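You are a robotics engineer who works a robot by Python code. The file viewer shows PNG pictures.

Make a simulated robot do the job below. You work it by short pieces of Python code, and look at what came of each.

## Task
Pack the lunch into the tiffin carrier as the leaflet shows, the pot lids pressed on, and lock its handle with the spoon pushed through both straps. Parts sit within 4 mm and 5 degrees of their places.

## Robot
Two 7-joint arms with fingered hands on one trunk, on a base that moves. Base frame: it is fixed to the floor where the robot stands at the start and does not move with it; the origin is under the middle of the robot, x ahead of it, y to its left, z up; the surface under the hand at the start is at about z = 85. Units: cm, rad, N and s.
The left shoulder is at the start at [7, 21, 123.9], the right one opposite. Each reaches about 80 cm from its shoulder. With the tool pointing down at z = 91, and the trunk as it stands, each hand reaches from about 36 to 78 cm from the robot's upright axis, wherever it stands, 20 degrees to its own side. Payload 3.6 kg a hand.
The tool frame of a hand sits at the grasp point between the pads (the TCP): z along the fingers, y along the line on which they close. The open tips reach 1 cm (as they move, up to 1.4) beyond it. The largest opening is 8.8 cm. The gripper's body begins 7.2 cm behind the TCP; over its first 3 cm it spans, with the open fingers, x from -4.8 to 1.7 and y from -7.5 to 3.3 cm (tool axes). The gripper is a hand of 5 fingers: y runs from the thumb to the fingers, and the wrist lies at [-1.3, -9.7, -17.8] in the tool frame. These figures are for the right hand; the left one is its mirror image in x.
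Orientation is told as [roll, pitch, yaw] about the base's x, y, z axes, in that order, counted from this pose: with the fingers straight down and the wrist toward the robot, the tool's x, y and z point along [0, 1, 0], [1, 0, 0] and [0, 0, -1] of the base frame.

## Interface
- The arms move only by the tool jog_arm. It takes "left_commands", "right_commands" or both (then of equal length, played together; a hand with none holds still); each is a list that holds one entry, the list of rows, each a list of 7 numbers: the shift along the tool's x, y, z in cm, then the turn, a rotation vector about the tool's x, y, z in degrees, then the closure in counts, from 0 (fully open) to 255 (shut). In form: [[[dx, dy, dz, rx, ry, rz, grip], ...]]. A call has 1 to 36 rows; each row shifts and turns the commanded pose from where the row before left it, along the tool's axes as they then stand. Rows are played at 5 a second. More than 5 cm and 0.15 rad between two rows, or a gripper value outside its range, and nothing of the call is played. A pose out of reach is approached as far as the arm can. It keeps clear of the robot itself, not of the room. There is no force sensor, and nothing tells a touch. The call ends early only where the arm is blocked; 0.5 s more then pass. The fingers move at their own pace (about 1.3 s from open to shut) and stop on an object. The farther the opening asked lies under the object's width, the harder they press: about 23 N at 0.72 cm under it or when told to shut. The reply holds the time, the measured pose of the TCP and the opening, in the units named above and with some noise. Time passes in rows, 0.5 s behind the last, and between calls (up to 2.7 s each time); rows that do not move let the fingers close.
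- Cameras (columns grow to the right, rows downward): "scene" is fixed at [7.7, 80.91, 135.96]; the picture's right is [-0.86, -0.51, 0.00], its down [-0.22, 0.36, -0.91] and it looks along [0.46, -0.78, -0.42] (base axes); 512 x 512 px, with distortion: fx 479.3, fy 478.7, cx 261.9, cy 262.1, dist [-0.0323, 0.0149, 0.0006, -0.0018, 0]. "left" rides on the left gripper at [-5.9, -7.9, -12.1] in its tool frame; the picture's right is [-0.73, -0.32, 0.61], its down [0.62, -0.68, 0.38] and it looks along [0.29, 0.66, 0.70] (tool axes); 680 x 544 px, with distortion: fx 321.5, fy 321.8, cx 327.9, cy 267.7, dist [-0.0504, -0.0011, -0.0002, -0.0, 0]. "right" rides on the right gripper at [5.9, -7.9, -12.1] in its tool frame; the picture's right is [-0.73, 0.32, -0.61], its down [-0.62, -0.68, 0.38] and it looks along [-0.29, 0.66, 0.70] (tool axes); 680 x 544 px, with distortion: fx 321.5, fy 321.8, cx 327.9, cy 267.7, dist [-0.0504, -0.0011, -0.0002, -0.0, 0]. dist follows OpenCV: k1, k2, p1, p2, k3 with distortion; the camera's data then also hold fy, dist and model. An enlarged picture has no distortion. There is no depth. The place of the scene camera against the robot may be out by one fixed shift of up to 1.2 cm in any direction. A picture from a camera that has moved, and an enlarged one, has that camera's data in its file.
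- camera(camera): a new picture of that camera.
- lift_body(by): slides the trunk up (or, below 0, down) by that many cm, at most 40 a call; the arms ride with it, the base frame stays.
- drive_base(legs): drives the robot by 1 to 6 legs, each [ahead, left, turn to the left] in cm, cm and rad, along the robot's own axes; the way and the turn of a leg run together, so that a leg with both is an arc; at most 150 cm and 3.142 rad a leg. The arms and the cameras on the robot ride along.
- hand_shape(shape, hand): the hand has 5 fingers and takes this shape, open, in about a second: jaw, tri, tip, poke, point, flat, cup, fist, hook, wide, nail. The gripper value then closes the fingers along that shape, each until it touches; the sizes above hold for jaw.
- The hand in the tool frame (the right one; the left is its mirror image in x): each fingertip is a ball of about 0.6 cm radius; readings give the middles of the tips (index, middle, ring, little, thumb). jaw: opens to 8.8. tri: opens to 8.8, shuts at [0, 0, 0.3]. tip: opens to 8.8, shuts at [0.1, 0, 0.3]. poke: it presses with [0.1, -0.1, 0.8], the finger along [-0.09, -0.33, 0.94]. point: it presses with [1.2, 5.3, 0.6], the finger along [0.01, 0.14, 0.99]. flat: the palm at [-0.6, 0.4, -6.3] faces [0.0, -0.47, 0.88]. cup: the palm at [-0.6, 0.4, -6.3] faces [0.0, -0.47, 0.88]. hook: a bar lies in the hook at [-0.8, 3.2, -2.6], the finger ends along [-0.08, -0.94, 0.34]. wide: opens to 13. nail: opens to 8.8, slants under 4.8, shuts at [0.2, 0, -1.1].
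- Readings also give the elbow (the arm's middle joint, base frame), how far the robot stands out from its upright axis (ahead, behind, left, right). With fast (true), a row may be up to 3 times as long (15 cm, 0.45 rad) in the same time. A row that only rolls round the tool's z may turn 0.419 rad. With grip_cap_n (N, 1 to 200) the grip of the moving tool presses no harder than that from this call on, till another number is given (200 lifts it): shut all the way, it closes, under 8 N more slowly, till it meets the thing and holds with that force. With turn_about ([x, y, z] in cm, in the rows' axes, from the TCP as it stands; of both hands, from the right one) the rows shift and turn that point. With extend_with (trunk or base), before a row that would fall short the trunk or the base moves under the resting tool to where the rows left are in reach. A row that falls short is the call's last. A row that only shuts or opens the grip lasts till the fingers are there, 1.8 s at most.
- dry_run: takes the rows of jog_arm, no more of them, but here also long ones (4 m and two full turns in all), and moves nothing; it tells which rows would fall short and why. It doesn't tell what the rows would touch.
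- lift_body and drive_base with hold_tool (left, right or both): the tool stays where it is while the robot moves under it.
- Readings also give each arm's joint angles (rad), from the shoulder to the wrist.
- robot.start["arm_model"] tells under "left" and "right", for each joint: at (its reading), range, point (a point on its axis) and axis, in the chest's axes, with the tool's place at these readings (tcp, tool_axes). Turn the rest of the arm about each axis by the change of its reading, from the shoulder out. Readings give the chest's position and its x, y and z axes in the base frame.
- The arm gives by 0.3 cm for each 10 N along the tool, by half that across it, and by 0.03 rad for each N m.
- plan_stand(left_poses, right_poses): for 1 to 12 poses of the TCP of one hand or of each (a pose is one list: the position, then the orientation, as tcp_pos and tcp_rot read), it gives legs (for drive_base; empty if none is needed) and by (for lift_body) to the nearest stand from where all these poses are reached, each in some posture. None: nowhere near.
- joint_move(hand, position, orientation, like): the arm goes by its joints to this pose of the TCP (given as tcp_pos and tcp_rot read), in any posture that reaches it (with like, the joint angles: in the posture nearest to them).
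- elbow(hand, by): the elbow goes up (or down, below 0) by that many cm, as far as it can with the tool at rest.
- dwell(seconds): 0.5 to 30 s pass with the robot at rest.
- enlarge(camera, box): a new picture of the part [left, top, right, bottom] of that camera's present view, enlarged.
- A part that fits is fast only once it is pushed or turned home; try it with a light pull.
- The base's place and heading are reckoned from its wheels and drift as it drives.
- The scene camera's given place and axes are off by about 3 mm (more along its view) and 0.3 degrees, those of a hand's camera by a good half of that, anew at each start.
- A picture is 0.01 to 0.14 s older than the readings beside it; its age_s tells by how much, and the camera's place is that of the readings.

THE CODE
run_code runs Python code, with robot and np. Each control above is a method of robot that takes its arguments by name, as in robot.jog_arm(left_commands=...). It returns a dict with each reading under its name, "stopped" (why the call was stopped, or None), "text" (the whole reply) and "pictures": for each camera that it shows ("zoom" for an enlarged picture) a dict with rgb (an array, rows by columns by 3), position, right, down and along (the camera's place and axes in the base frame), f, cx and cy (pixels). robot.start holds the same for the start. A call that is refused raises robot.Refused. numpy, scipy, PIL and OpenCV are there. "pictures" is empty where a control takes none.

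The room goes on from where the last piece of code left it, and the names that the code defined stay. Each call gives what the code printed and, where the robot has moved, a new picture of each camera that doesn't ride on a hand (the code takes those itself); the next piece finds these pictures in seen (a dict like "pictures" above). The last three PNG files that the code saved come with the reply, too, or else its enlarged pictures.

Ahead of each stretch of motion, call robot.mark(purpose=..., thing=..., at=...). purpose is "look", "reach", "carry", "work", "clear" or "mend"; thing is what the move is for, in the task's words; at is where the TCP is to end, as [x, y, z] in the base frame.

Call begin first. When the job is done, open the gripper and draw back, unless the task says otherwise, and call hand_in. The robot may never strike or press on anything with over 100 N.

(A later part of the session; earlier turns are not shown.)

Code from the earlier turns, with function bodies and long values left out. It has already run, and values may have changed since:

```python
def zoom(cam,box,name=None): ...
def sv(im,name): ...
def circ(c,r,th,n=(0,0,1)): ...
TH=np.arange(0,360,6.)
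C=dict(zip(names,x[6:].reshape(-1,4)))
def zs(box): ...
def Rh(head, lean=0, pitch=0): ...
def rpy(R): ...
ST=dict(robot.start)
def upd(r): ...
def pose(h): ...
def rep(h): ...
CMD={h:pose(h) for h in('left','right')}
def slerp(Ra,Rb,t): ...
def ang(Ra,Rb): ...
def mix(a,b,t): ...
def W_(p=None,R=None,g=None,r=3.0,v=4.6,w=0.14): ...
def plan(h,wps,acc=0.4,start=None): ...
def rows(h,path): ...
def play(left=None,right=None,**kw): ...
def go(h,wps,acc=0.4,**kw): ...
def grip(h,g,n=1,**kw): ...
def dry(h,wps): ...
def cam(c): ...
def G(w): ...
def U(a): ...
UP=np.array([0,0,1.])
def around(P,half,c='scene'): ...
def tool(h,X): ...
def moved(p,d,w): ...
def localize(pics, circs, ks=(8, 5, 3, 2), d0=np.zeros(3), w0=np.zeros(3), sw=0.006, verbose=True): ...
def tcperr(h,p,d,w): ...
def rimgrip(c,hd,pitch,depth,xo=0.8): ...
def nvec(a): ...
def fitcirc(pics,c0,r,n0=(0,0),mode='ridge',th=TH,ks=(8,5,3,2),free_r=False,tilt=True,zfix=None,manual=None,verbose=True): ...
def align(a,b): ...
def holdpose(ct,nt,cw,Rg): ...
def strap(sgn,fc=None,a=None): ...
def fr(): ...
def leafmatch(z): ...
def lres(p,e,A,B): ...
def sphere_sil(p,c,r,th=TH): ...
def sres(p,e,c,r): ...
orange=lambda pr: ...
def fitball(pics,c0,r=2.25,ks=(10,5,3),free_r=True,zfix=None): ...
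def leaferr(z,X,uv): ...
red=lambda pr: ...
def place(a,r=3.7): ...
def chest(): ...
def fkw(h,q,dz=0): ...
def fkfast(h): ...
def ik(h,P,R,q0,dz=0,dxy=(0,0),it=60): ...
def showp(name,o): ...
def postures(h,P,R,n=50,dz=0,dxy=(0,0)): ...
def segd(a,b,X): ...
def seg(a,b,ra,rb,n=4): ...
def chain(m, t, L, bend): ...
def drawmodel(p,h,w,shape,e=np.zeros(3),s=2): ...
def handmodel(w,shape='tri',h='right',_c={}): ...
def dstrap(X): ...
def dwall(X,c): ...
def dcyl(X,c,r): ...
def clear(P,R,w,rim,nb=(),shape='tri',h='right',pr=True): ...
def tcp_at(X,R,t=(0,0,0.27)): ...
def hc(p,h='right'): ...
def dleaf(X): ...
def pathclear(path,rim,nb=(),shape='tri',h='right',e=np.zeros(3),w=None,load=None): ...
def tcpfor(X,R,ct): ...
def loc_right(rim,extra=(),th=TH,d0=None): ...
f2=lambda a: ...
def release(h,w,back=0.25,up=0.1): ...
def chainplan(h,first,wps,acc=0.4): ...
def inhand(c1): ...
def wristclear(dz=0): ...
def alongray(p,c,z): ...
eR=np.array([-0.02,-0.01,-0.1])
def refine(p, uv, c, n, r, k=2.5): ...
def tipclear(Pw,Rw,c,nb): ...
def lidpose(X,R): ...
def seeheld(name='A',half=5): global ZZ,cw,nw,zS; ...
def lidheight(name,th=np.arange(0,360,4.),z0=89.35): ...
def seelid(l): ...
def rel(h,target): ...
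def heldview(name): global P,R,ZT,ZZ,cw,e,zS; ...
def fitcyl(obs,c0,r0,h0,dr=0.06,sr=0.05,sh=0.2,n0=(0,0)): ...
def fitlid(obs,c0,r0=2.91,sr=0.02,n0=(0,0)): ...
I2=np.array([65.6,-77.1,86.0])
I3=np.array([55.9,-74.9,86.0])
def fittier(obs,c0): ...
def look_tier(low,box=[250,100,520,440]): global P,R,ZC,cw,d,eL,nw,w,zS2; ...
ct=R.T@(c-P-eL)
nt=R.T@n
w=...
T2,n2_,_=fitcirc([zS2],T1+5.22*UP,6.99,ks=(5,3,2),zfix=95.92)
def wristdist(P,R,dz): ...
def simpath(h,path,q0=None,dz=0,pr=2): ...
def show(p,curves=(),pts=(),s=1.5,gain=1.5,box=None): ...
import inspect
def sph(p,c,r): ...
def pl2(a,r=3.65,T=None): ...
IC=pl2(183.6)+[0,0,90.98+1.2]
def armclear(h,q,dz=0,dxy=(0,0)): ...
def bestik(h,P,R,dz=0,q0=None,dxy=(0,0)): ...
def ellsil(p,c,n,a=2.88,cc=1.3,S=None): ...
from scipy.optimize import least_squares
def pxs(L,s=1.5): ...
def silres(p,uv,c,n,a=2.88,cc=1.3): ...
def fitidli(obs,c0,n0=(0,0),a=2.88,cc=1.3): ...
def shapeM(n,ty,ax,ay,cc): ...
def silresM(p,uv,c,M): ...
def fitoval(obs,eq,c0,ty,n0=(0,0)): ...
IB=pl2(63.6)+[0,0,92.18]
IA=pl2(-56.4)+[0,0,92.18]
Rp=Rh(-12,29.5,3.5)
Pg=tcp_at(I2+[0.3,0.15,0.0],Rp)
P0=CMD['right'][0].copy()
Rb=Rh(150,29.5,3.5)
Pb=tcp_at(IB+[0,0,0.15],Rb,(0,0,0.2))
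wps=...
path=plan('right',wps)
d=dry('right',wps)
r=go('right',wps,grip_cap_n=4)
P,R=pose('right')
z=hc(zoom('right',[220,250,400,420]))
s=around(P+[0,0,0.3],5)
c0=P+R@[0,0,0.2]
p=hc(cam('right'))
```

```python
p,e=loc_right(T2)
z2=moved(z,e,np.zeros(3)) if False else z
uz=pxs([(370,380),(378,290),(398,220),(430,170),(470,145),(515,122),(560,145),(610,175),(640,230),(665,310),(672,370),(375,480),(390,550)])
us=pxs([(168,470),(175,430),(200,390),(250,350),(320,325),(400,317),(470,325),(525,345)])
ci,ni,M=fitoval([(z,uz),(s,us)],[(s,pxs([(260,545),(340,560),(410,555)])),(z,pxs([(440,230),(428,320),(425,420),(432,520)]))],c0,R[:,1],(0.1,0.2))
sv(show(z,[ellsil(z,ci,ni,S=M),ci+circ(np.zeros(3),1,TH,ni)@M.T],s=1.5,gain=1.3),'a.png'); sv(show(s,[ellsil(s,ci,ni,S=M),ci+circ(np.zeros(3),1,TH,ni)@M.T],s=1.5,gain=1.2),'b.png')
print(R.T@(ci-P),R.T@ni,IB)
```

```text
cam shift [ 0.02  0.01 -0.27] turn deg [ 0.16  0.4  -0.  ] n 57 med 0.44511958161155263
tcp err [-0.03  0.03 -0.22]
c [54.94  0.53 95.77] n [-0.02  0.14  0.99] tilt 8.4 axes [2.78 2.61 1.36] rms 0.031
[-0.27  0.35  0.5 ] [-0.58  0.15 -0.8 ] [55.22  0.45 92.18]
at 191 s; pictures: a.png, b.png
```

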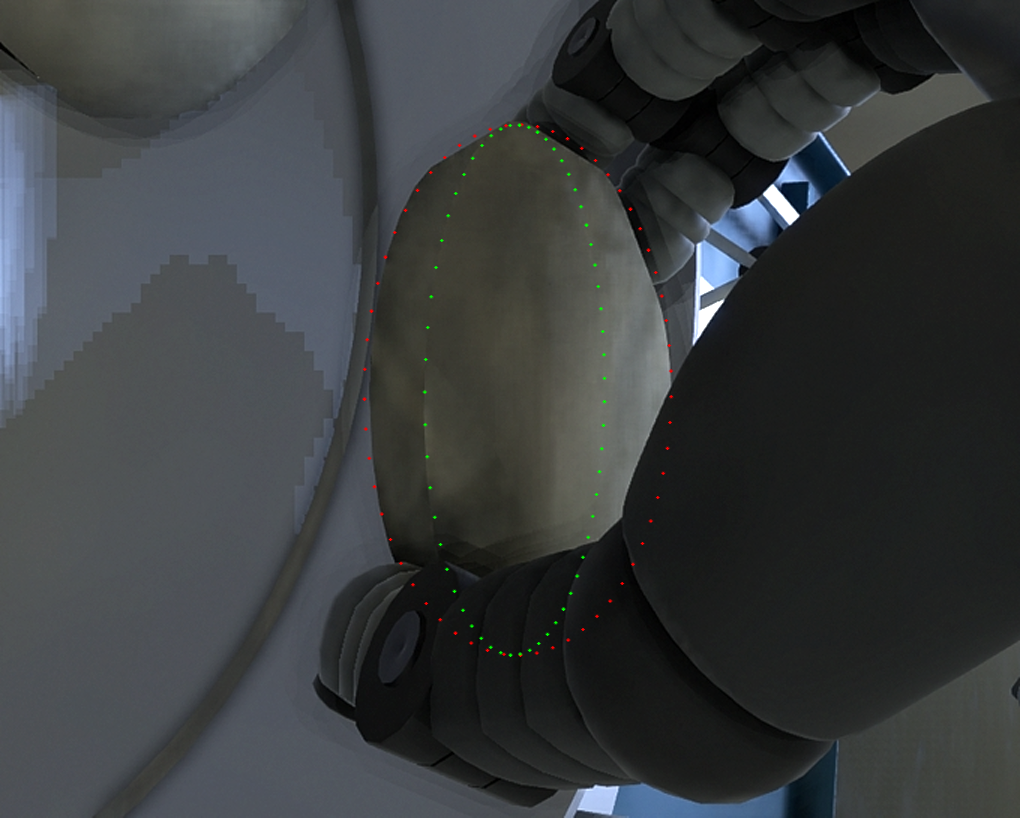

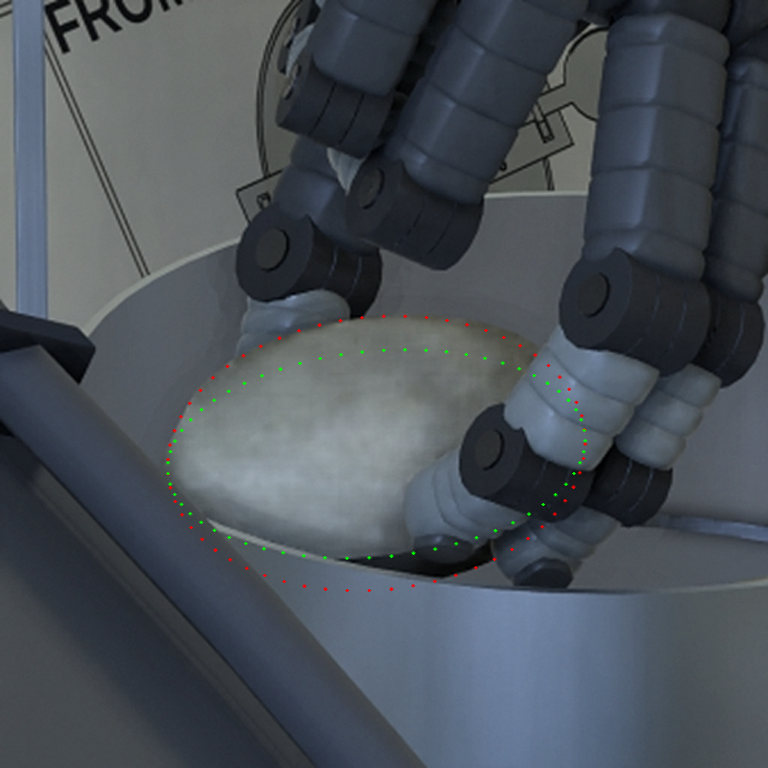

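```python
Rb2=Rh(151,31,3.5); tg=np.array([P[0]+0.22,P[1]+0.0,92.5])
print(clear(tg+e,Rb2,6.2,T2,nb=[(IC+[0,0,1.2],2.88)]))
r=go('right',[W_(rel('right',tg),Rb2,v=1.2)]); print(r.get('stopped'))
robot.mark(purpose='clear',thing='second idli',at=[55.3,-2.5,99.5])
Pc,Rcc=CMD['right']
first=[(Pc-[0,0,0.05],Rcc,G(5.2)),(Pc-[0,0,0.05],Rcc,G(6.1)),(Pc,Rcc,G(6.1)),(Pc+[0,0,0.1],Rcc,G(6.1))]
path=chainplan('right',first,[W_(Pc+[-0.05,-0.2,3.2],v=1.8),W_([55.3,-2.8,99.5],Rh(148,27,3),v=3)])
r=play(right=path); rep('right')
p,e=loc_right(T2); print(e)
sv(show(p,[circ(IC,2.88,TH),circ(T2,7.0,TH),circ(IB,2.88,TH),circ(IA,2.88,TH)],s=1.5,gain=1.5),'a.png')
```

```text
{'strap': (1.88, 'thumb'), 'wall': (0.97, 'middle'), 'nb': (0.09, 'index')}
right 4 rows; meas [55.36 -0.02 92.53] err [0.06 0.02 0.09] rot err [0.05 0.08 0.12] w 4.18 t 192.2
None
right 9 rows; meas [55.21 -2.71 99.52] err [-0.09  0.09  0.02] rot err [0.28 0.12 0.11] w 6.19 t 195.8
right pos [55.21 -2.71 99.52] rpy [-27.22  -2.92 149.48] w 6.19 q [ 1.87  0.41 -1.67  1.38  2.59 -1.3  -1.87] elb [ 41.69 -36.5  112.5 ] t 195.8
cam shift [ 0.05 -0.09 -0.26] turn deg [ 0.17  0.27 -0.  ] n 59 med 0.17899512003237328
tcp err [ 0.01 -0.07 -0.21]
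[ 0.01 -0.07 -0.21]
at 196 s; pictures: scene, a.png
```

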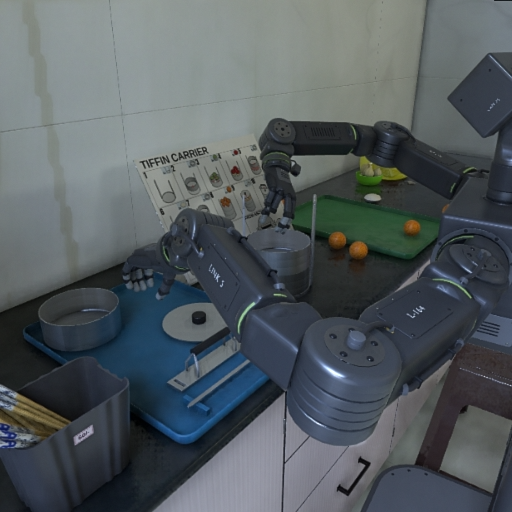

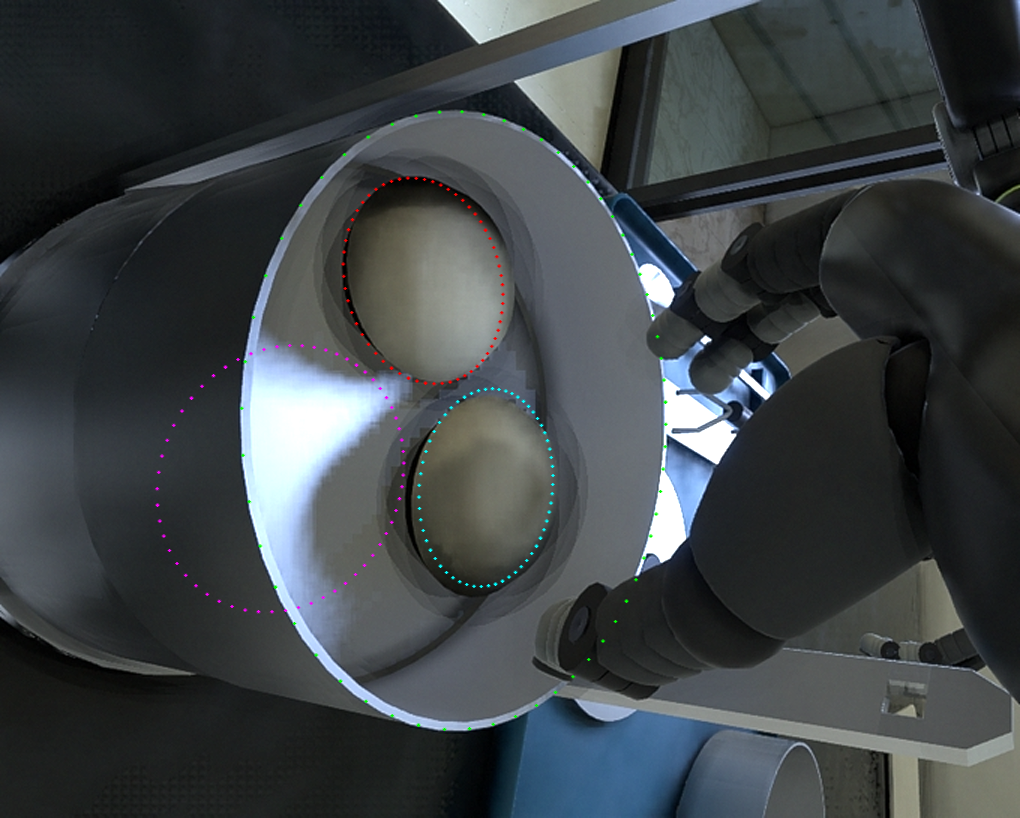

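```python
def fitflat(p,uv,c0):
    r=least_squares(lambda x: silres(p,uv,np.r_[x,c0[2]],UP.astype(float),2.86,1.32),c0[:2],loss='soft_l1',f_scale=0.05); print(r.x,r.x-c0[:2],np.sqrt(np.mean(r.fun**2))); return np.r_[r.x,c0[2]]
IBm=fitflat(p,pxs([(492,390),(450,405),(420,440),(405,490),(412,545),(445,585),(480,597),(520,580),(550,535),(558,480),(540,420)]),IB+[0,0,.05])
ICm=fitflat(p,pxs([(410,178),(365,200),(343,260),(355,325),(395,370),(440,382),(490,355),(513,295),(500,235),(460,192)]),IC+[0,0,.05])
nb=[(ICm+[0,0,1.2],2.88),(IBm+[0,0,1.2],2.88)]
for dz in (0,10,20):
  for hd,ln,pt in [(50,8,4),(42,8,4),(35,10,4),(50,15,4),(58,12,4),(42,15,4)]:
    Rr=Rh(hd,ln,pt); Pp=tcp_at(IA+[0,0,0.3],Rr,(0,0,0.4)); o=clear(Pp+eR,Rr,6.0,T2,nb); b=bestik('right',Pp,Rr,dz,q0=np.array([1.5,0.5,-1.3,1.8,1.8,-1.1,0.2]))
    print(dz,hd,ln,o if dz==0 else '',None if b is None else (b[0],round(float(b[1]),2),np.round(armclear('right',b[0],dz)[0],1)))
for dz in (0,10,20):
  for hd,ln,pt in [(-30,10,4),(-50,10,4),(-10,12,4),(-30,15,4)]:
    Rr=Rh(hd,ln,pt); Pp=tcp_at(I3+[0,0.2,0.1],Rr); print(dz,hd,ln,'%.1f'%wristdist(Pp,Rr,dz))
```

```text
[55.43  0.23] [ 0.21 -0.23] 0.06722120163252239
[49.93 -2.98] [-0.03  0.06] 0.023907455618235665
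0 50 8 {'strap': (0.58, 'flange'), 'wall': (-0.23, 'thumb'), 'nb': (-0.2, 'index')} (array([ 1.68,  0.6 , -1.5 ,  2.01,  1.21, -1.11,  0.59]), 0.31, np.float64(1.8))
0 42 8 {'strap': (-0.35, 'flange'), 'wall': (-0.15, 'little'), 'nb': (0.27, 'index')} (array([ 1.72,  0.57, -1.54,  2.03,  1.14, -1.17,  0.78]), 0.25, np.float64(1.0))
0 35 10 {'strap': (-0.9, 'flange'), 'wall': (-0.03, 'little'), 'nb': (0.68, 'index')} (array([ 1.77,  0.53, -1.59,  2.04,  1.09, -1.25,  0.95]), 0.16, np.float64(0.2))
0 50 15 {'strap': (-0.83, 'flange'), 'wall': (-0.05, 'thumb'), 'nb': (-0.34, 'index')} (array([ 1.72,  0.57, -1.54,  2.05,  1.11, -1.16,  0.63]), 0.26, np.float64(0.8))
0 58 12 {'strap': (0.62, 'flange'), 'wall': (-0.49, 'thumb'), 'nb': (-0.61, 'index')} (array([ 1.66,  0.61, -1.48,  2.01,  1.23, -1.08,  0.41]), 0.33, np.float64(2.0))
0 42 15 {'strap': (-0.85, 'flange'), 'wall': (0.32, 'thumb'), 'nb': (0.06, 'index')} (array([ 1.77,  0.53, -1.59,  2.05,  1.06, -1.23,  0.81]), 0.18, np.float64(0.3))
10 50 8  (array([ 1.48,  0.61, -1.6 ,  2.02,  0.93, -1.  ,  0.66]), 0.41, np.float64(1.8))
10 42 8  (array([ 1.51,  0.57, -1.63,  2.04,  0.85, -1.09,  0.86]), 0.33, np.float64(1.0))
10 35 10  (array([ 1.54,  0.52, -1.67,  2.05,  0.79, -1.2 ,  1.02]), 0.21, np.float64(0.2))
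10 50 15  (array([ 1.5 ,  0.57, -1.64,  2.06,  0.81, -1.08,  0.71]), 0.33, np.float64(0.8))
10 58 12  (array([ 1.46,  0.62, -1.58,  2.02,  0.96, -0.96,  0.48]), 0.45, np.float64(2.0))
10 42 15  (array([ 1.53,  0.53, -1.67,  2.06,  0.77, -1.18,  0.89]), 0.23, np.float64(0.3))
20 50 8  (array([ 1.25,  0.58, -1.65,  1.91,  0.68, -0.89,  0.68]), 0.53, np.float64(1.8))
20 42 8  (array([ 1.27,  0.55, -1.68,  1.93,  0.59, -0.99,  0.88]), 0.42, np.float64(1.0))
20 35 10  (array([ 1.29,  0.5 , -1.71,  1.94,  0.52, -1.12,  1.04]), 0.3, np.float64(0.3))
20 50 15  (array([ 1.26,  0.55, -1.69,  1.95,  0.54, -0.98,  0.74]), 0.43, np.float64(0.8))
20 58 12  (array([ 1.24,  0.59, -1.64,  1.91,  0.7 , -0.84,  0.5 ]), 0.57, np.float64(2.0))
20 42 15  (array([ 1.28,  0.5 , -1.72,  1.95,  0.49, -1.1 ,  0.91]), 0.32, np.float64(0.3))
0 -30 10 53.2
0 -50 10 53.2
0 -10 12 54.3
0 -30 15 52.7
10 -30 10 54.2
10 -50 10 54.3
10 -10 12 55.3
10 -30 15 53.8
20 -30 10 57.0
20 -50 10 57.1
20 -10 12 58.1
20 -30 15 56.6
at 196 s; pictures: none, as the robot has not moved
```

```python
res=[]
for up in (0.2,0.5,0.8):
  best=[]
  for hd in range(36,62,3):
    for ln in (-2,1,4,7,10,13):
      for pt in (-8,-4,0,4,8,12):
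        Rr=Rh(hd,ln,pt); Pp=tcp_at(IA+[0,0,up],Rr,(0,0.1,0.4)); o=clear(Pp,Rr,5.8,T2,nb)
        best.append((min(o['strap'][0]-0.3,o['wall'][0],o['nb'][0]+0.3),hd,ln,pt,o))
  best.sort(key=lambda t:-t[0]); print(up)
  for b in best[:5]: print('  ',b)
```

```text
0.2
   (-0.09, 51, 10, -8, {'strap': (0.24, 'cam'), 'wall': (-0.09, 'little'), 'nb': (-0.35, 'index')})
   (-0.16, 48, 10, -8, {'strap': (0.25, 'cam'), 'wall': (-0.16, 'little'), 'nb': (-0.14, 'index')})
   (-0.2, 51, 7, 0, {'strap': (0.54, 'cam'), 'wall': (-0.2, 'little'), 'nb': (-0.34, 'index')})
   (-0.21, 45, 10, -8, {'strap': (0.14, 'flange'), 'wall': (-0.21, 'little'), 'nb': (0.07, 'index')})
   (-0.22, 54, 7, 0, {'strap': (0.74, 'cam'), 'wall': (-0.22, 'thumb'), 'nb': (-0.49, 'index')})
0.5
   (0.04, 48, 10, -8, {'strap': (0.52, 'flange'), 'wall': (0.04, 'little'), 'nb': (-0.14, 'index')})
   (0.0, 48, 7, 0, {'strap': (0.5, 'cam'), 'wall': (0.0, 'little'), 'nb': (-0.01, 'index')})
   (-0.03999999999999998, 45, 10, -8, {'strap': (0.26, 'flange'), 'wall': (-0.0, 'little'), 'nb': (0.07, 'index')})
   (-0.04999999999999999, 45, 7, 0, {'strap': (0.25, 'flange'), 'wall': (-0.02, 'little'), 'nb': (0.16, 'index')})
   (-0.04999999999999999, 51, 10, -8, {'strap': (0.46, 'cam'), 'wall': (0.09, 'little'), 'nb': (-0.35, 'index')})
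0.8
   (0.18, 48, 7, -4, {'strap': (0.51, 'cam'), 'wall': (0.18, 'thumb'), 'nb': (0.02, 'index')})
   (0.16999999999999998, 48, 10, -8, {'strap': (0.65, 'cam'), 'wall': (0.29, 'little'), 'nb': (-0.13, 'index')})
   (0.16, 45, 7, -4, {'strap': (0.53, 'cam'), 'wall': (0.16, 'little'), 'nb': (0.2, 'index')})
   (0.14, 45, 10, -8, {'strap': (0.44, 'flange'), 'wall': (0.26, 'little'), 'nb': (0.08, 'index')})
   (0.11, 51, 10, -4, {'strap': (0.46, 'flange'), 'wall': (0.11, 'thumb'), 'nb': (-0.18, 'index')})
at 196 s; pictures: none, as the robot has not moved
```

```python
best=[]
for hd in list(range(10,62,4))+list(range(-170,-118,4)):
    for ln in range(-36,41,5):
      for pt in (-24,-18,-12,-6,0,8):
        Rr=Rh(hd,ln,pt); Pp=tcp_at(IA+[0,0,0.4],Rr,(0,0.1,0.4)); o=clear(Pp,Rr,5.8,T2,nb)
        best.append((round(min(o['strap'][0]-0.3,o['wall'][0],o['nb'][0]+0.3),2),hd,ln,pt,o))
best.sort(key=lambda t:-t[0])
for b in best[:22]:
    Rr=Rh(*b[1:4]); Pp=tcp_at(IA+[0,0,0.4],Rr,(0,0.1,0.4))
    ii=[bestik('right',Pp,Rr,dz,q0=np.array([1.4,0.5,-1.6,1.9,0.7,-1.0,0.8])) for dz in (0,20)]
    print(b,[None if i is None else round(float(i[1]),2) for i in ii])
```

```text
(0.58, -158, -11, -18, {'strap': (1.21, 'flange'), 'wall': (0.58, 'index'), 'nb': (0.45, 'middle')}) [None, 0.0]
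(0.57, -158, -16, -18, {'strap': (0.89, 'flange'), 'wall': (0.71, 'index'), 'nb': (0.27, 'ring')}) [None, 0.0]
(0.51, -162, -11, -24, {'strap': (1.86, 'middle'), 'wall': (0.59, 'index'), 'nb': (0.21, 'ring')}) [0.0, 0.0]
(0.5, 30, 39, -6, {'strap': (1.05, 'flange'), 'wall': (0.5, 'middle'), 'nb': (0.27, 'index')}) [0.0, 0.0]
(0.5, -162, -6, -18, {'strap': (1.44, 'flange'), 'wall': (0.65, 'thumb'), 'nb': (0.2, 'middle')}) [None, 0.0]
(0.49, -162, -6, -24, {'strap': (1.84, 'middle'), 'wall': (0.49, 'index'), 'nb': (0.25, 'middle')}) [0.0, 0.0]
(0.49, -162, -1, -18, {'strap': (2.01, 'middle'), 'wall': (0.49, 'thumb'), 'nb': (0.29, 'middle')}) [None, 0.0]
(0.49, -154, -16, -18, {'strap': (1.19, 'flange'), 'wall': (0.49, 'index'), 'nb': (0.27, 'ring')}) [None, 0.0]
(0.44, -158, -6, -18, {'strap': (1.6, 'flange'), 'wall': (0.44, 'index'), 'nb': (0.53, 'middle')}) [None, 0.0]
(0.42, -162, -11, -18, {'strap': (0.96, 'flange'), 'wall': (0.79, 'index'), 'nb': (0.12, 'middle')}) [None, 0.0]
(0.41, 34, 34, -12, {'strap': (1.01, 'flange'), 'wall': (0.41, 'middle'), 'nb': (0.24, 'index')}) [0.0, 0.0]
(0.4, 38, 29, -18, {'strap': (1.64, 'flange'), 'wall': (0.4, 'middle'), 'nb': (0.1, 'index')}) [0.0, 0.05]
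(0.4, -158, -1, -12, {'strap': (0.85, 'flange'), 'wall': (0.4, 'thumb'), 'nb': (0.59, 'middle')}) [None, 0.0]
(0.39, -162, -1, -24, {'strap': (1.82, 'middle'), 'wall': (0.39, 'index'), 'nb': (0.29, 'middle')}) [0.0, 0.03]
(0.38, 22, 39, 0, {'strap': (1.07, 'flange'), 'wall': (0.38, 'middle'), 'nb': (0.16, 'thumb')}) [0.0, 0.0]
(0.37, -158, -11, -24, {'strap': (1.76, 'middle'), 'wall': (0.37, 'index'), 'nb': (0.21, 'ring')}) [0.0, 0.0]
(0.36, -154, -11, -18, {'strap': (1.48, 'flange'), 'wall': (0.36, 'index'), 'nb': (0.5, 'ring')}) [None, 0.0]
(0.35, 38, 24, -18, {'strap': (1.67, 'flange'), 'wall': (0.35, 'middle'), 'nb': (0.29, 'index')}) [0.0, 0.1]
(0.35, 42, 24, -18, {'strap': (1.36, 'flange'), 'wall': (0.57, 'middle'), 'nb': (0.05, 'index')}) [0.0, 0.12]
(0.33, -146, -21, -12, {'strap': (0.63, 'flange'), 'wall': (0.38, 'index'), 'nb': (0.12, 'little')}) [None, 0.0]
(0.32, 34, 39, -12, {'strap': (1.67, 'flange'), 'wall': (0.45, 'middle'), 'nb': (0.02, 'index')}) [0.0, 0.0]
(0.32, -162, 4, -18, {'strap': (2.0, 'middle'), 'wall': (0.32, 'thumb'), 'nb': (0.29, 'middle')}) [0.0, 0.0]
at 196 s; pictures: none, as the robot has not moved
```

```python
for hd in (0,10,20,30):
    Rp=Rh(hd,7,-1); Pg=tcp_at(I3+[0.2,0.15,0.1],Rp); print(hd,wristdist(Pg,Rp,0))
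Rp=Rh(10,7,-1); Pg=tcp_at(I3+[0.2,0.15,0.1],Rp)
wps=[W_([58.6,-12,100],Rh(140,25,3)),W_([59,-26,100],Rh(108,20,3)),W_([57,-56,97],Rh(35,10,0),G(7.3)),W_(Pg+[0,0.5,4.5],Rp)]
path=plan('right',wps); print(len(path)); simpath('right',path,pr=3); pathclear(path,T2,e=eR)
d=dry('right',wps+[W_(Pg,Rp)])
if 'every row is in reach' in d['text']:
    robot.mark(purpose='reach',thing='third idli',at=list(np.round(Pg,1)))
    r=go('right',wps); rep('right')
    p=hc(cam('right')); e2=np.array([0,0.15,0.2])
    sv(show(p,[circ(I3+e2,2.88,TH)],s=1.5,gain=1.5),'a.png')
    s=around(I3+[0,0,2],8); P,R=pose('right')
    sv(show(s,[circ(I3,2.88,TH)]+[sph(s,P+R@np.array(t)-e2,0.6) for t in ST['right_fingertips']],s=1.5,gain=1.5),'b.png')
```

```text
0 57.67259298140252
10 59.01352165901086
20 60.50872034533862
30 62.1033532201868
22
[55.68 -3.87 99.56] err 0.00 q [ 1.87  0.43 -1.67  1.36  2.59 -1.32 -1.88] elbow [ 41.41 -36.75 112.43]
[ 58.68 -14.81 100.  ] err 0.00 q [ 1.91  0.67 -1.72  1.38  2.57 -1.37 -1.81] elbow [ 38.08 -43.3  112.37]
[ 58.96 -25.06  99.98] err 0.00 q [ 2.02  0.94 -1.82  1.52  2.47 -1.26 -1.55] elbow [ 32.25 -49.71 112.21]
[ 58.42 -34.69  99.13] err 0.00 q [ 2.11  1.17 -1.91  1.59  2.33 -1.19 -1.28] elbow [ 26.5  -53.77 110.77]
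[ 57.78 -44.26  98.17] err 0.00 q [ 2.2   1.33 -1.98  1.57  2.14 -1.18 -1.01] elbow [ 22.19 -55.8  108.97]
[ 57.15 -53.82  97.22] err 0.00 q [ 2.25  1.42 -2.01  1.46  1.94 -1.2  -0.76] elbow [ 20.   -56.54 107.74]
[ 56.49 -66.32  93.52] err 0.00 q [ 2.17  1.4  -2.07  1.09  1.94 -1.14 -0.79] elbow [ 20.73 -56.42 107.38]
[ 56.1  -74.22  90.87] err 0.01 q [ 1.96  1.24 -2.08  0.61  2.18 -1.11 -0.97] elbow [ 25.44 -54.85 107.51]
[55.68 -3.87 99.56] strap (3.63, 'index') wall (2.68, 'thumb') nb (9, '') leaf 14.5
[56.67 -6.62 99.71] strap (3.78, 'index') wall (2.95, 'thumb') nb (9, '') leaf 13.5
23 x 1 every row is in reach
right fingertips at the last pose, as now bent (base frame): [[59.5, -73.5, 85.9], [59.7, -74.9, 86.1], [55.8, -76.3, 91.3], [55.9, -77.2, 91.9], [52.3, -75.4, 86.1]]
right 22 rows; meas [ 55.86 -74.48  90.91] err [-0.24 -0.26  0.04] rot err [-0.02  0.15  0.03] w 7.25 t 201.2
right pos [ 55.86 -74.48  90.91] rpy [-6.99  1.15  9.91] w 7.25 q [ 1.96  1.28 -2.03  0.66  2.11 -1.11 -0.94] elb [ 24.69 -55.47 107.22] t 201.2
at 201 s; pictures: scene, a.png, b.png
```

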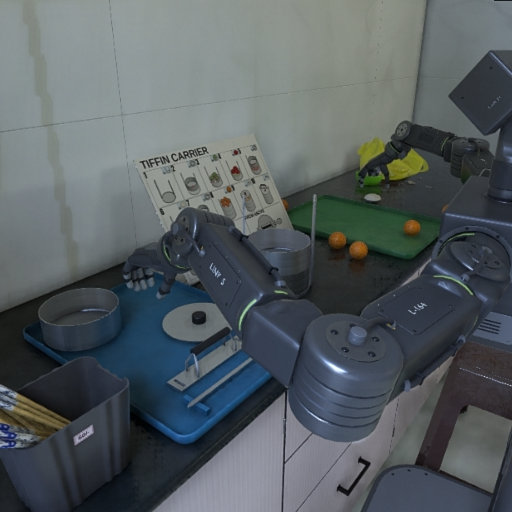

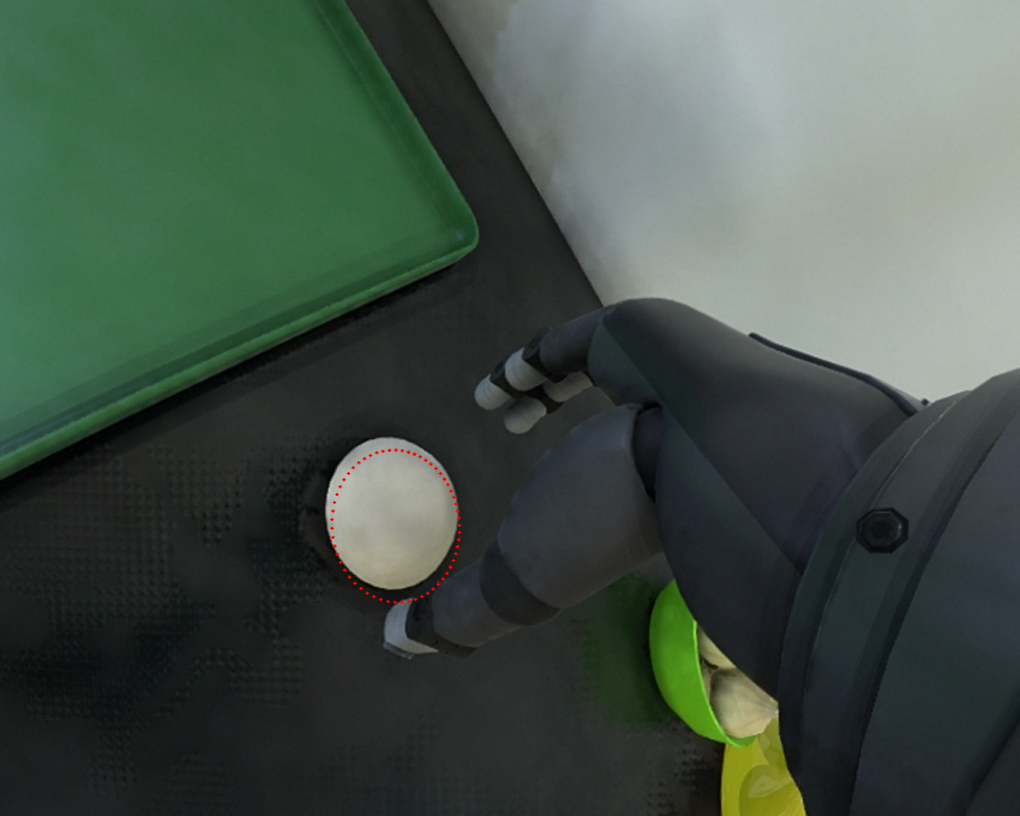

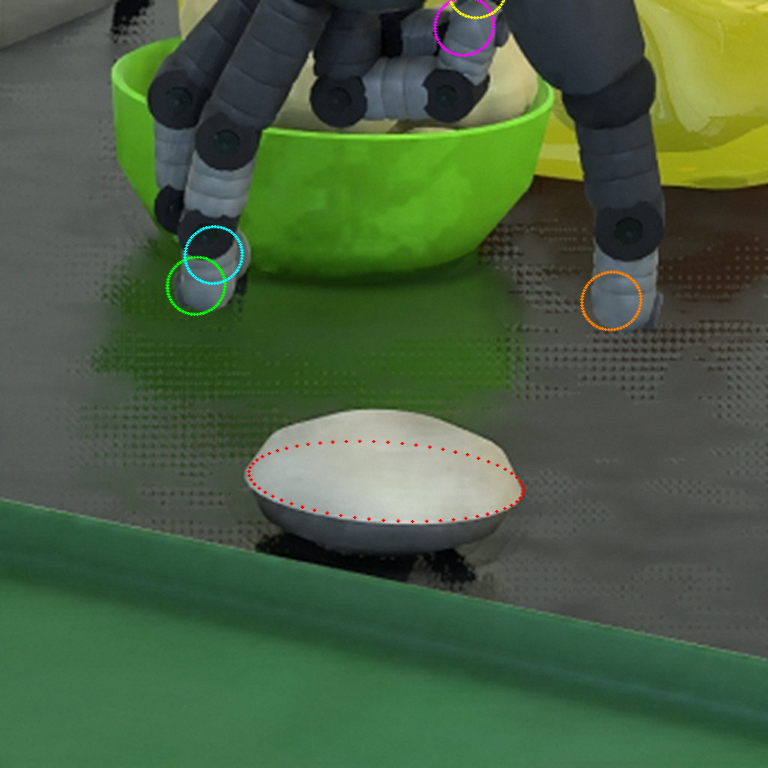

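```python
I3h=fitflat(p,pxs([(388,437),(350,452),(328,490),(330,540),(358,578),(393,590),(430,572),(455,530),(452,485),(425,448)]),I3+[0,.15,0.2])
Rp=Rh(8,7,-1); Pg=tcp_at(np.r_[I3h[:2],86.12],Rp); print(Pg,wristdist(Pg,Rp,0))
wps=[W_(Pg+[0.05,0,0.05],Rp,v=1.3)]
d=dry('right',wps)
if 'every row is in reach' in d['text']:
    r=go('right',wps); print(r.get('stopped'))
    r=grip('right',G(4.2),grip_cap_n=4)
    rep('right'); print(ST['right_fingertips'])
    z=hc(zoom('right',[220,250,400,420])); s=around(I3+[0,0,1],6)
    sv(show(z,[],s=1.5,gain=1.5),'a.png'); sv(show(s,[circ(I3,2.88,TH)],s=1.5,gain=1.6),'b.png')
```

```text
[ 56.09 -74.24] [0.19 0.51] 0.03925963034968782
[ 56.09 -74.21  86.39] 58.30565160664374
4 x 1 every row is in reach
right fingertips at the last pose, as now bent (base frame): [[60.2, -73.0, 85.9], [60.4, -74.4, 86.1], [55.8, -75.8, 91.4], [55.8, -76.7, 92.0], [51.8, -74.9, 86.2]]
right 4 rows; meas [ 56.12 -74.27  86.38] err [-0.02 -0.06 -0.06] rot err [0.02 0.33 0.2 ] w 7.25 t 202.6
None
right 1 rows; meas [ 56.09 -74.29  86.37] err [-0.05 -0.08 -0.07] rot err [0.02 0.33 0.2 ] w 5.01 t 204.0
right pos [ 56.09 -74.29  86.37] rpy [-6.93  1.32  8.08] w 5.01 q [ 1.86  1.3  -2.01  0.71  2.15 -1.01 -0.92] elb [ 24.21 -55.54 105.13] t 204.0
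[[0.82, 2.96, 0.36], [-0.68, 3.1, 0.35], [-2.1, -0.52, -5.01], [-2.95, -0.69, -5.54], [-0.04, -3.31, 0.28]]
at 204 s; pictures: scene, a.png, b.png
```

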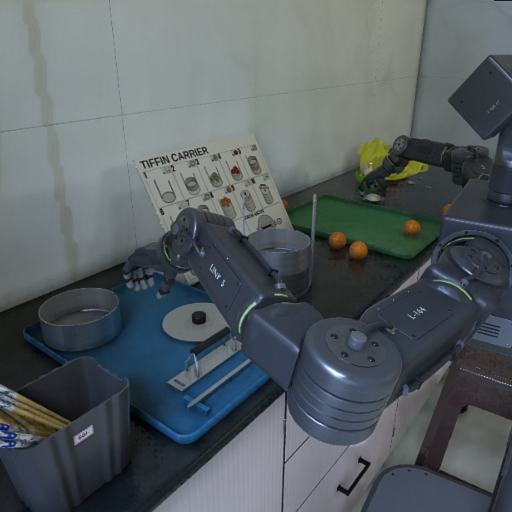

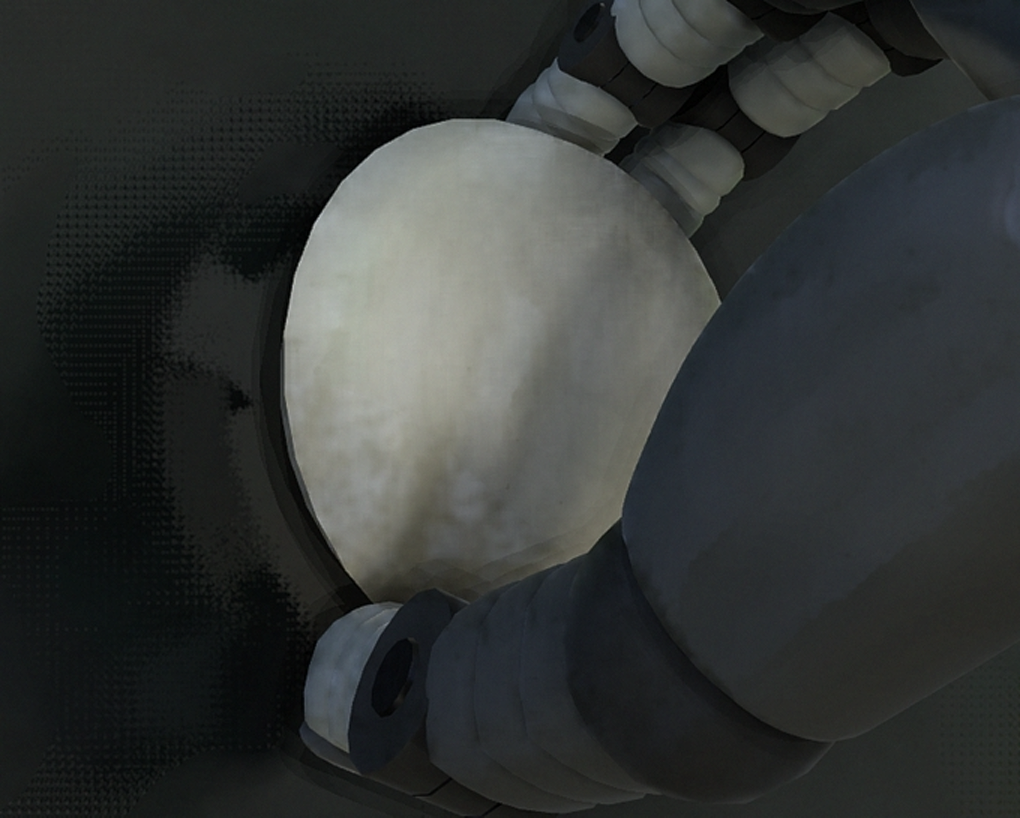

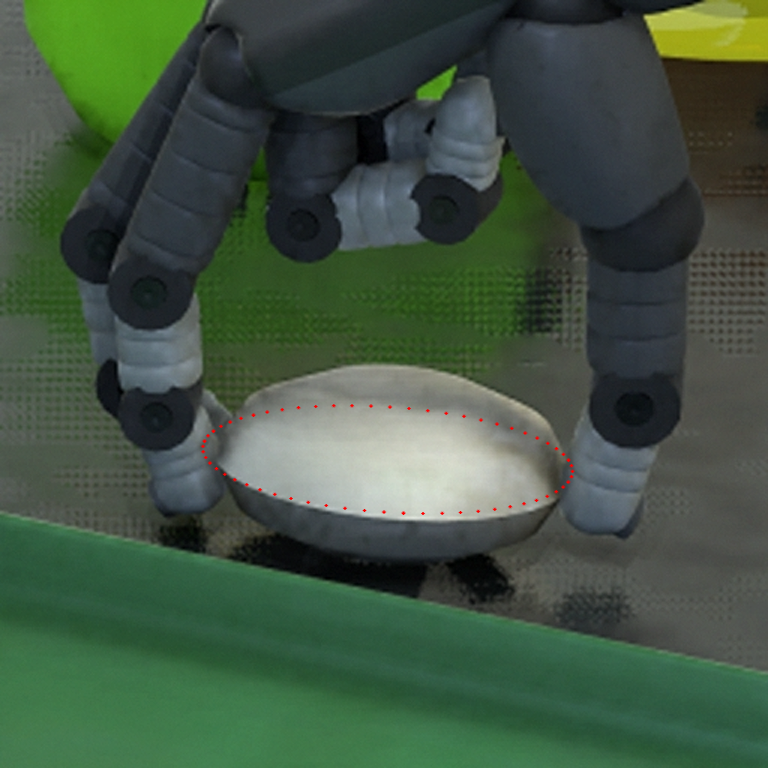

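```python
robot.mark(purpose='carry',thing='third idli',at=[55.6,-5.9,93.2])
c0_,_=chest(); b4={h:pose(h)[0].copy() for h in ('left','right')}
r=upd(robot.lift_body(by=20)); print(r.get('stopped'))
c1_,_=chest(); print(c0_,c1_)
for h in ('left','right'):
    print(h,pose(h)[0]-b4[h]); CMD[h]=(CMD[h][0]+np.array([0,0,20.0]),CMD[h][1]); rep(h); print(CMD[h][0])
Ra=Rh(47,7,-2); Pa=tcp_at(IA+[0,0,0.6],Ra,(0,0.15,0.4))-eR; print(Pa)
wps=[W_([58,-40,103],Rh(35,7,-2)),W_([58.5,-16,100.5],Ra),W_([56.2,-7,99.3],Ra),W_(Pa+[-0.1,0.1,3.2],Ra,v=2.5)]
path=plan('right',wps); print(len(path)); simpath('right',path,pr=3); pathclear(path,T2,w=4.4,e=eR,load=(np.array([0,0.15,.4]),2.9))
d=dry('right',wps)
```

```text
None
[  6.83  -5.88 103.69] [  6.87  -6.   123.42]
left [ 0.08 -0.12 19.95]
left pos [ 60.13  28.85 116.88] rpy [ -0.06 -17.88 -10.2 ] w 1.96 q [ 1.91  1.45 -1.69  2.    1.29 -0.87  0.5 ] elb [ 19.94  45.6  125.17] t 207.0
[ 60.  29. 117.]
right [ 0.04 -0.06 19.96]
right pos [ 56.13 -74.35 106.33] rpy [-6.93  1.32  8.08] w 4.13 q [ 1.87  1.3  -2.03  0.71  2.15 -1.01 -0.92] elb [ 24.52 -55.86 125.2 ] t 207.0
[ 56.14 -74.21 106.44]
[55.51 -5.91 93.28]
18
[ 56.2  -73.06 106.32] err 0.00 q [ 1.89  1.32 -2.04  0.8   2.11 -0.98 -0.87] elbow [ 23.51 -55.9  125.42]
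[ 56.85 -61.14 105.12] err 0.01 q [ 2.02  1.47 -2.08  1.38  1.82 -0.91 -0.54] elbow [ 19.16 -57.07 124.6 ]
[ 57.59 -47.51 103.75] err 0.00 q [ 2.01  1.42 -2.11  1.74  1.65 -0.83 -0.26] elbow [ 20.61 -56.75 125.13]
[ 58.13 -33.87 102.36] err 0.00 q [ 1.96  1.2  -2.14  1.93  1.46 -0.73  0.08] elbow [ 26.65 -54.45 127.17]
[ 58.41 -20.22 100.94] err 0.00 q [ 1.88  0.86 -2.1   1.97  1.25 -0.69  0.46] elbow [ 35.05 -48.28 128.73]
[56.35 -7.68 99.26] err 0.00 q [ 1.78  0.52 -2.01  1.94  1.05 -0.79  0.84] elbow [ 41.23 -39.65 128.03]
[55.41 -5.81 96.48] err 0.00 q [ 1.71  0.46 -2.02  1.92  0.94 -0.8   0.94] elbow [ 42.2  -37.95 126.12]
[ 57.29 -11.25  99.87] strap (6.08, 'cam') wall (2.91, 'index') nb (9, '') leaf 13.5 load: strap 7.0 wall 3.4
[56.35 -7.68 99.26] strap (4.14, 'index') wall (2.43, 'middle') nb (9, '') leaf 14.4 load: strap 5.5 wall 2.8
[55.69 -6.23 97.47] strap (2.32, 'flange') wall (1.32, 'thumb') nb (9, '') leaf 14.1 load: strap 4.9 wall 1.1
[55.41 -5.81 96.48] strap (1.39, 'flange') wall (1.24, 'thumb') nb (9, '') leaf 13.9 load: strap 4.7 wall 0.5
18 x 1 every row is in reach
right fingertips at the last pose, as now bent (base frame): [[56.5, -3.4, 96.0], [57.6, -4.4, 96.1], [56.0, -7.2, 101.5], [56.6, -7.9, 102.1], [53.3, -8.0, 96.4]]
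at 207 s; pictures: scene
```

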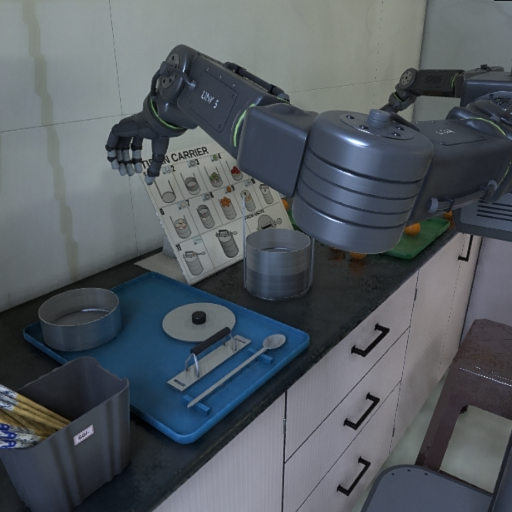

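```python
TRAY1=zs([150,290,300,440]); TRAY2=zs([160,325,260,425]); TRAY3=zs([215,315,295,395]); TR3=zs([30,270,130,370])
sv(show(TRAY1,[],s=1.5,gain=1.3),'a.png'); sv(show(TR3,[circ(C['t3'],7.0,TH)],s=1.5,gain=1.3),'b.png')
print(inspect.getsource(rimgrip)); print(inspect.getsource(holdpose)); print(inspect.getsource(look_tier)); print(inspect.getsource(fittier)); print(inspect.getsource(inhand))
```

```text
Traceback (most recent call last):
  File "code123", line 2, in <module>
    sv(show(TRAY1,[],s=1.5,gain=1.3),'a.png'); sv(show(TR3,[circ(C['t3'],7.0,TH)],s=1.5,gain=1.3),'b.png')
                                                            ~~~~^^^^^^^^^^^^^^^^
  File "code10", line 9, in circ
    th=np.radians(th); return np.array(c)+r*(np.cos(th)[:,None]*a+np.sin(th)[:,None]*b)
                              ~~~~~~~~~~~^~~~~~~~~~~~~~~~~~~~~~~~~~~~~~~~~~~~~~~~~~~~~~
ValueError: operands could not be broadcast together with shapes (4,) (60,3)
at 207 s; pictures: a.png
```

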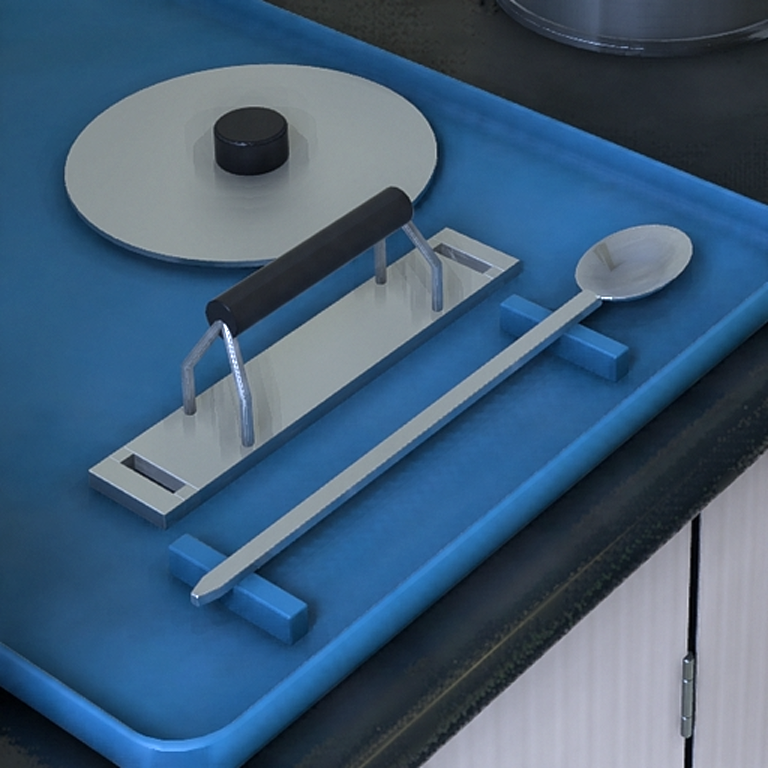

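```python
print(C['t3'])
sv(show(TR3,[circ(C['t3'][:3],7.0,TH)],s=1.5,gain=1.3),'b.png')
print(ct,nt,d if not isinstance(d,dict) else 'd is dict',w if 'w' in globals() else None)
```

```text
[75.57 33.29 90.72  6.99]
[ 1.65  7.28 -1.3 ] [-0.02  0.29 -0.96] d is dict [-0. -0. -0.]
at 207 s; pictures: b.png
```

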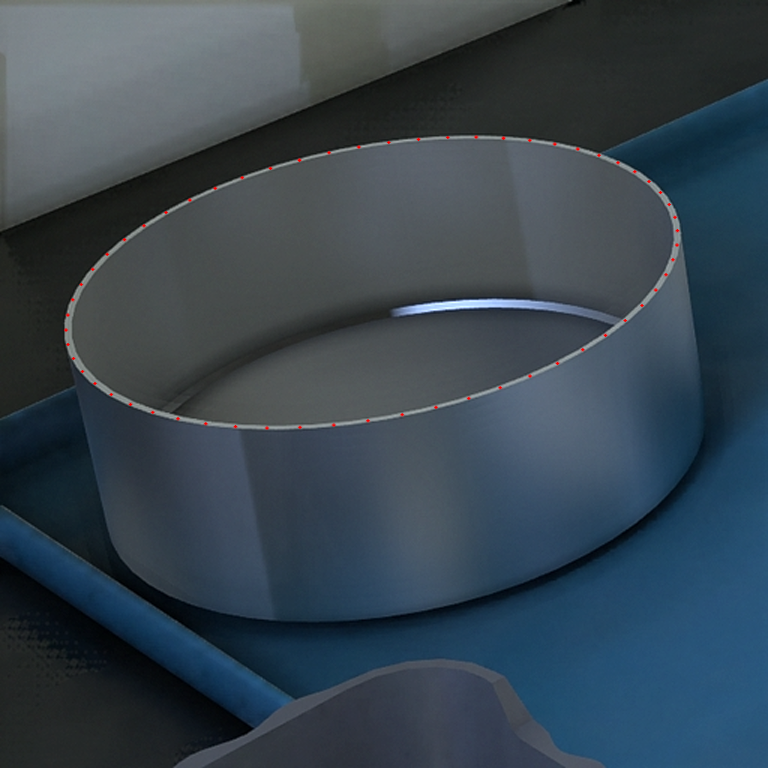

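```python
T3c=np.array(C['t3'][:3])
PgL,RgL=rimgrip(T3c,-30,18,3.7,1.25); print(PgL)
wl=[W_(PgL+[0,0,7.0],RgL,G(2.1),v=2.2)]
dl=dry('left',wl+[W_(PgL,RgL)])
pl=plan('left',wl); print(len(pl)); simpath('left',pl,pr=4)
if 'every row is in reach' in dl['text']:
    r=play(left=pl,right=path); print(r.get('stopped')); rep('right'); rep('left'); print(ST['right_fingertips'])
    P,R=pose('right')
    z=hc(zoom('right',[220,250,400,420])); s=around(P+[0,0,0.3],5)
    c0=P+R@[0,0.15,0.4]+eR
    p=hc(cam('right')); sv(show(p,[circ(T2,7.0,TH),circ(ICm,2.88,TH),circ(IBm,2.88,TH)],s=1.5,gain=1.5),'c.png')
    sv(show(z,[ellsil(z,c0,UP),circ(c0,2.88,TH)],s=1.5,gain=1.3),'a.png'); sv(show(s,[ellsil(s,c0,UP),circ(c0,2.88,TH)],s=1.5,gain=1.4),'b.png')
```

```text
[68.9  35.7  87.31]
15 x 1 every row is in reach
left fingertips at the last pose, as now bent (base frame): [[70.0, 34.2, 87.5], [70.8, 35.5, 87.5], [71.4, 36.8, 87.8], [71.9, 38.0, 88.8], [67.7, 36.3, 86.5]]
13
[ 60.38  29.29 116.02] err 0.00 q [ 1.89  1.45 -1.71  1.98  1.3  -0.83  0.47] elbow [ 19.97  45.38 125.09]
[ 63.35  31.52 108.47] err 0.00 q [ 1.75  1.4  -1.8   1.78  1.48 -0.55  0.13] elbow [ 21.57  45.04 124.12]
[ 66.32  33.75 100.9 ] err 0.01 q [ 1.52  1.27 -1.78  1.48  2.04 -0.41 -0.56] elbow [ 25.23  43.79 122.17]
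[68.9  35.7  94.31] err 0.00 q [ 1.21  1.09 -1.54  1.09  2.47 -0.54 -1.16] elbow [ 29.24  41.2  117.64]
left 18 rows; meas [68.91 35.47 94.08] err [ 0.01 -0.23 -0.23] rot err [-0.17  0.24  0.12] w 2.04 t 212.0
right 18 rows; meas [55.19 -6.12 96.55] err [-0.22 -0.31  0.07] rot err [-0.   -0.14 -0.11] w 4.12 t 212.0
None
right pos [55.19 -6.12 96.55] rpy [-7.1   1.89 46.64] w 4.12 q [ 1.67  0.48 -1.98  1.94  0.91 -0.84  0.93] elb [ 41.82 -38.64 125.54] t 212.0
left pos [68.91 35.47 94.08] rpy [ -0.29 -17.88 -29.79] w 2.04 q [ 1.18  1.1  -1.51  1.11  2.46 -0.53 -1.15] elb [ 29.06  41.03 117.9 ] t 212.0
[[0.78, 2.69, 0.33], [-0.59, 2.7, 0.34], [-2.09, -0.66, -4.73], [-3.09, -0.68, -5.28], [-0.04, -2.85, 0.28]]
at 212 s; pictures: scene, c.png, a.png, b.png
```

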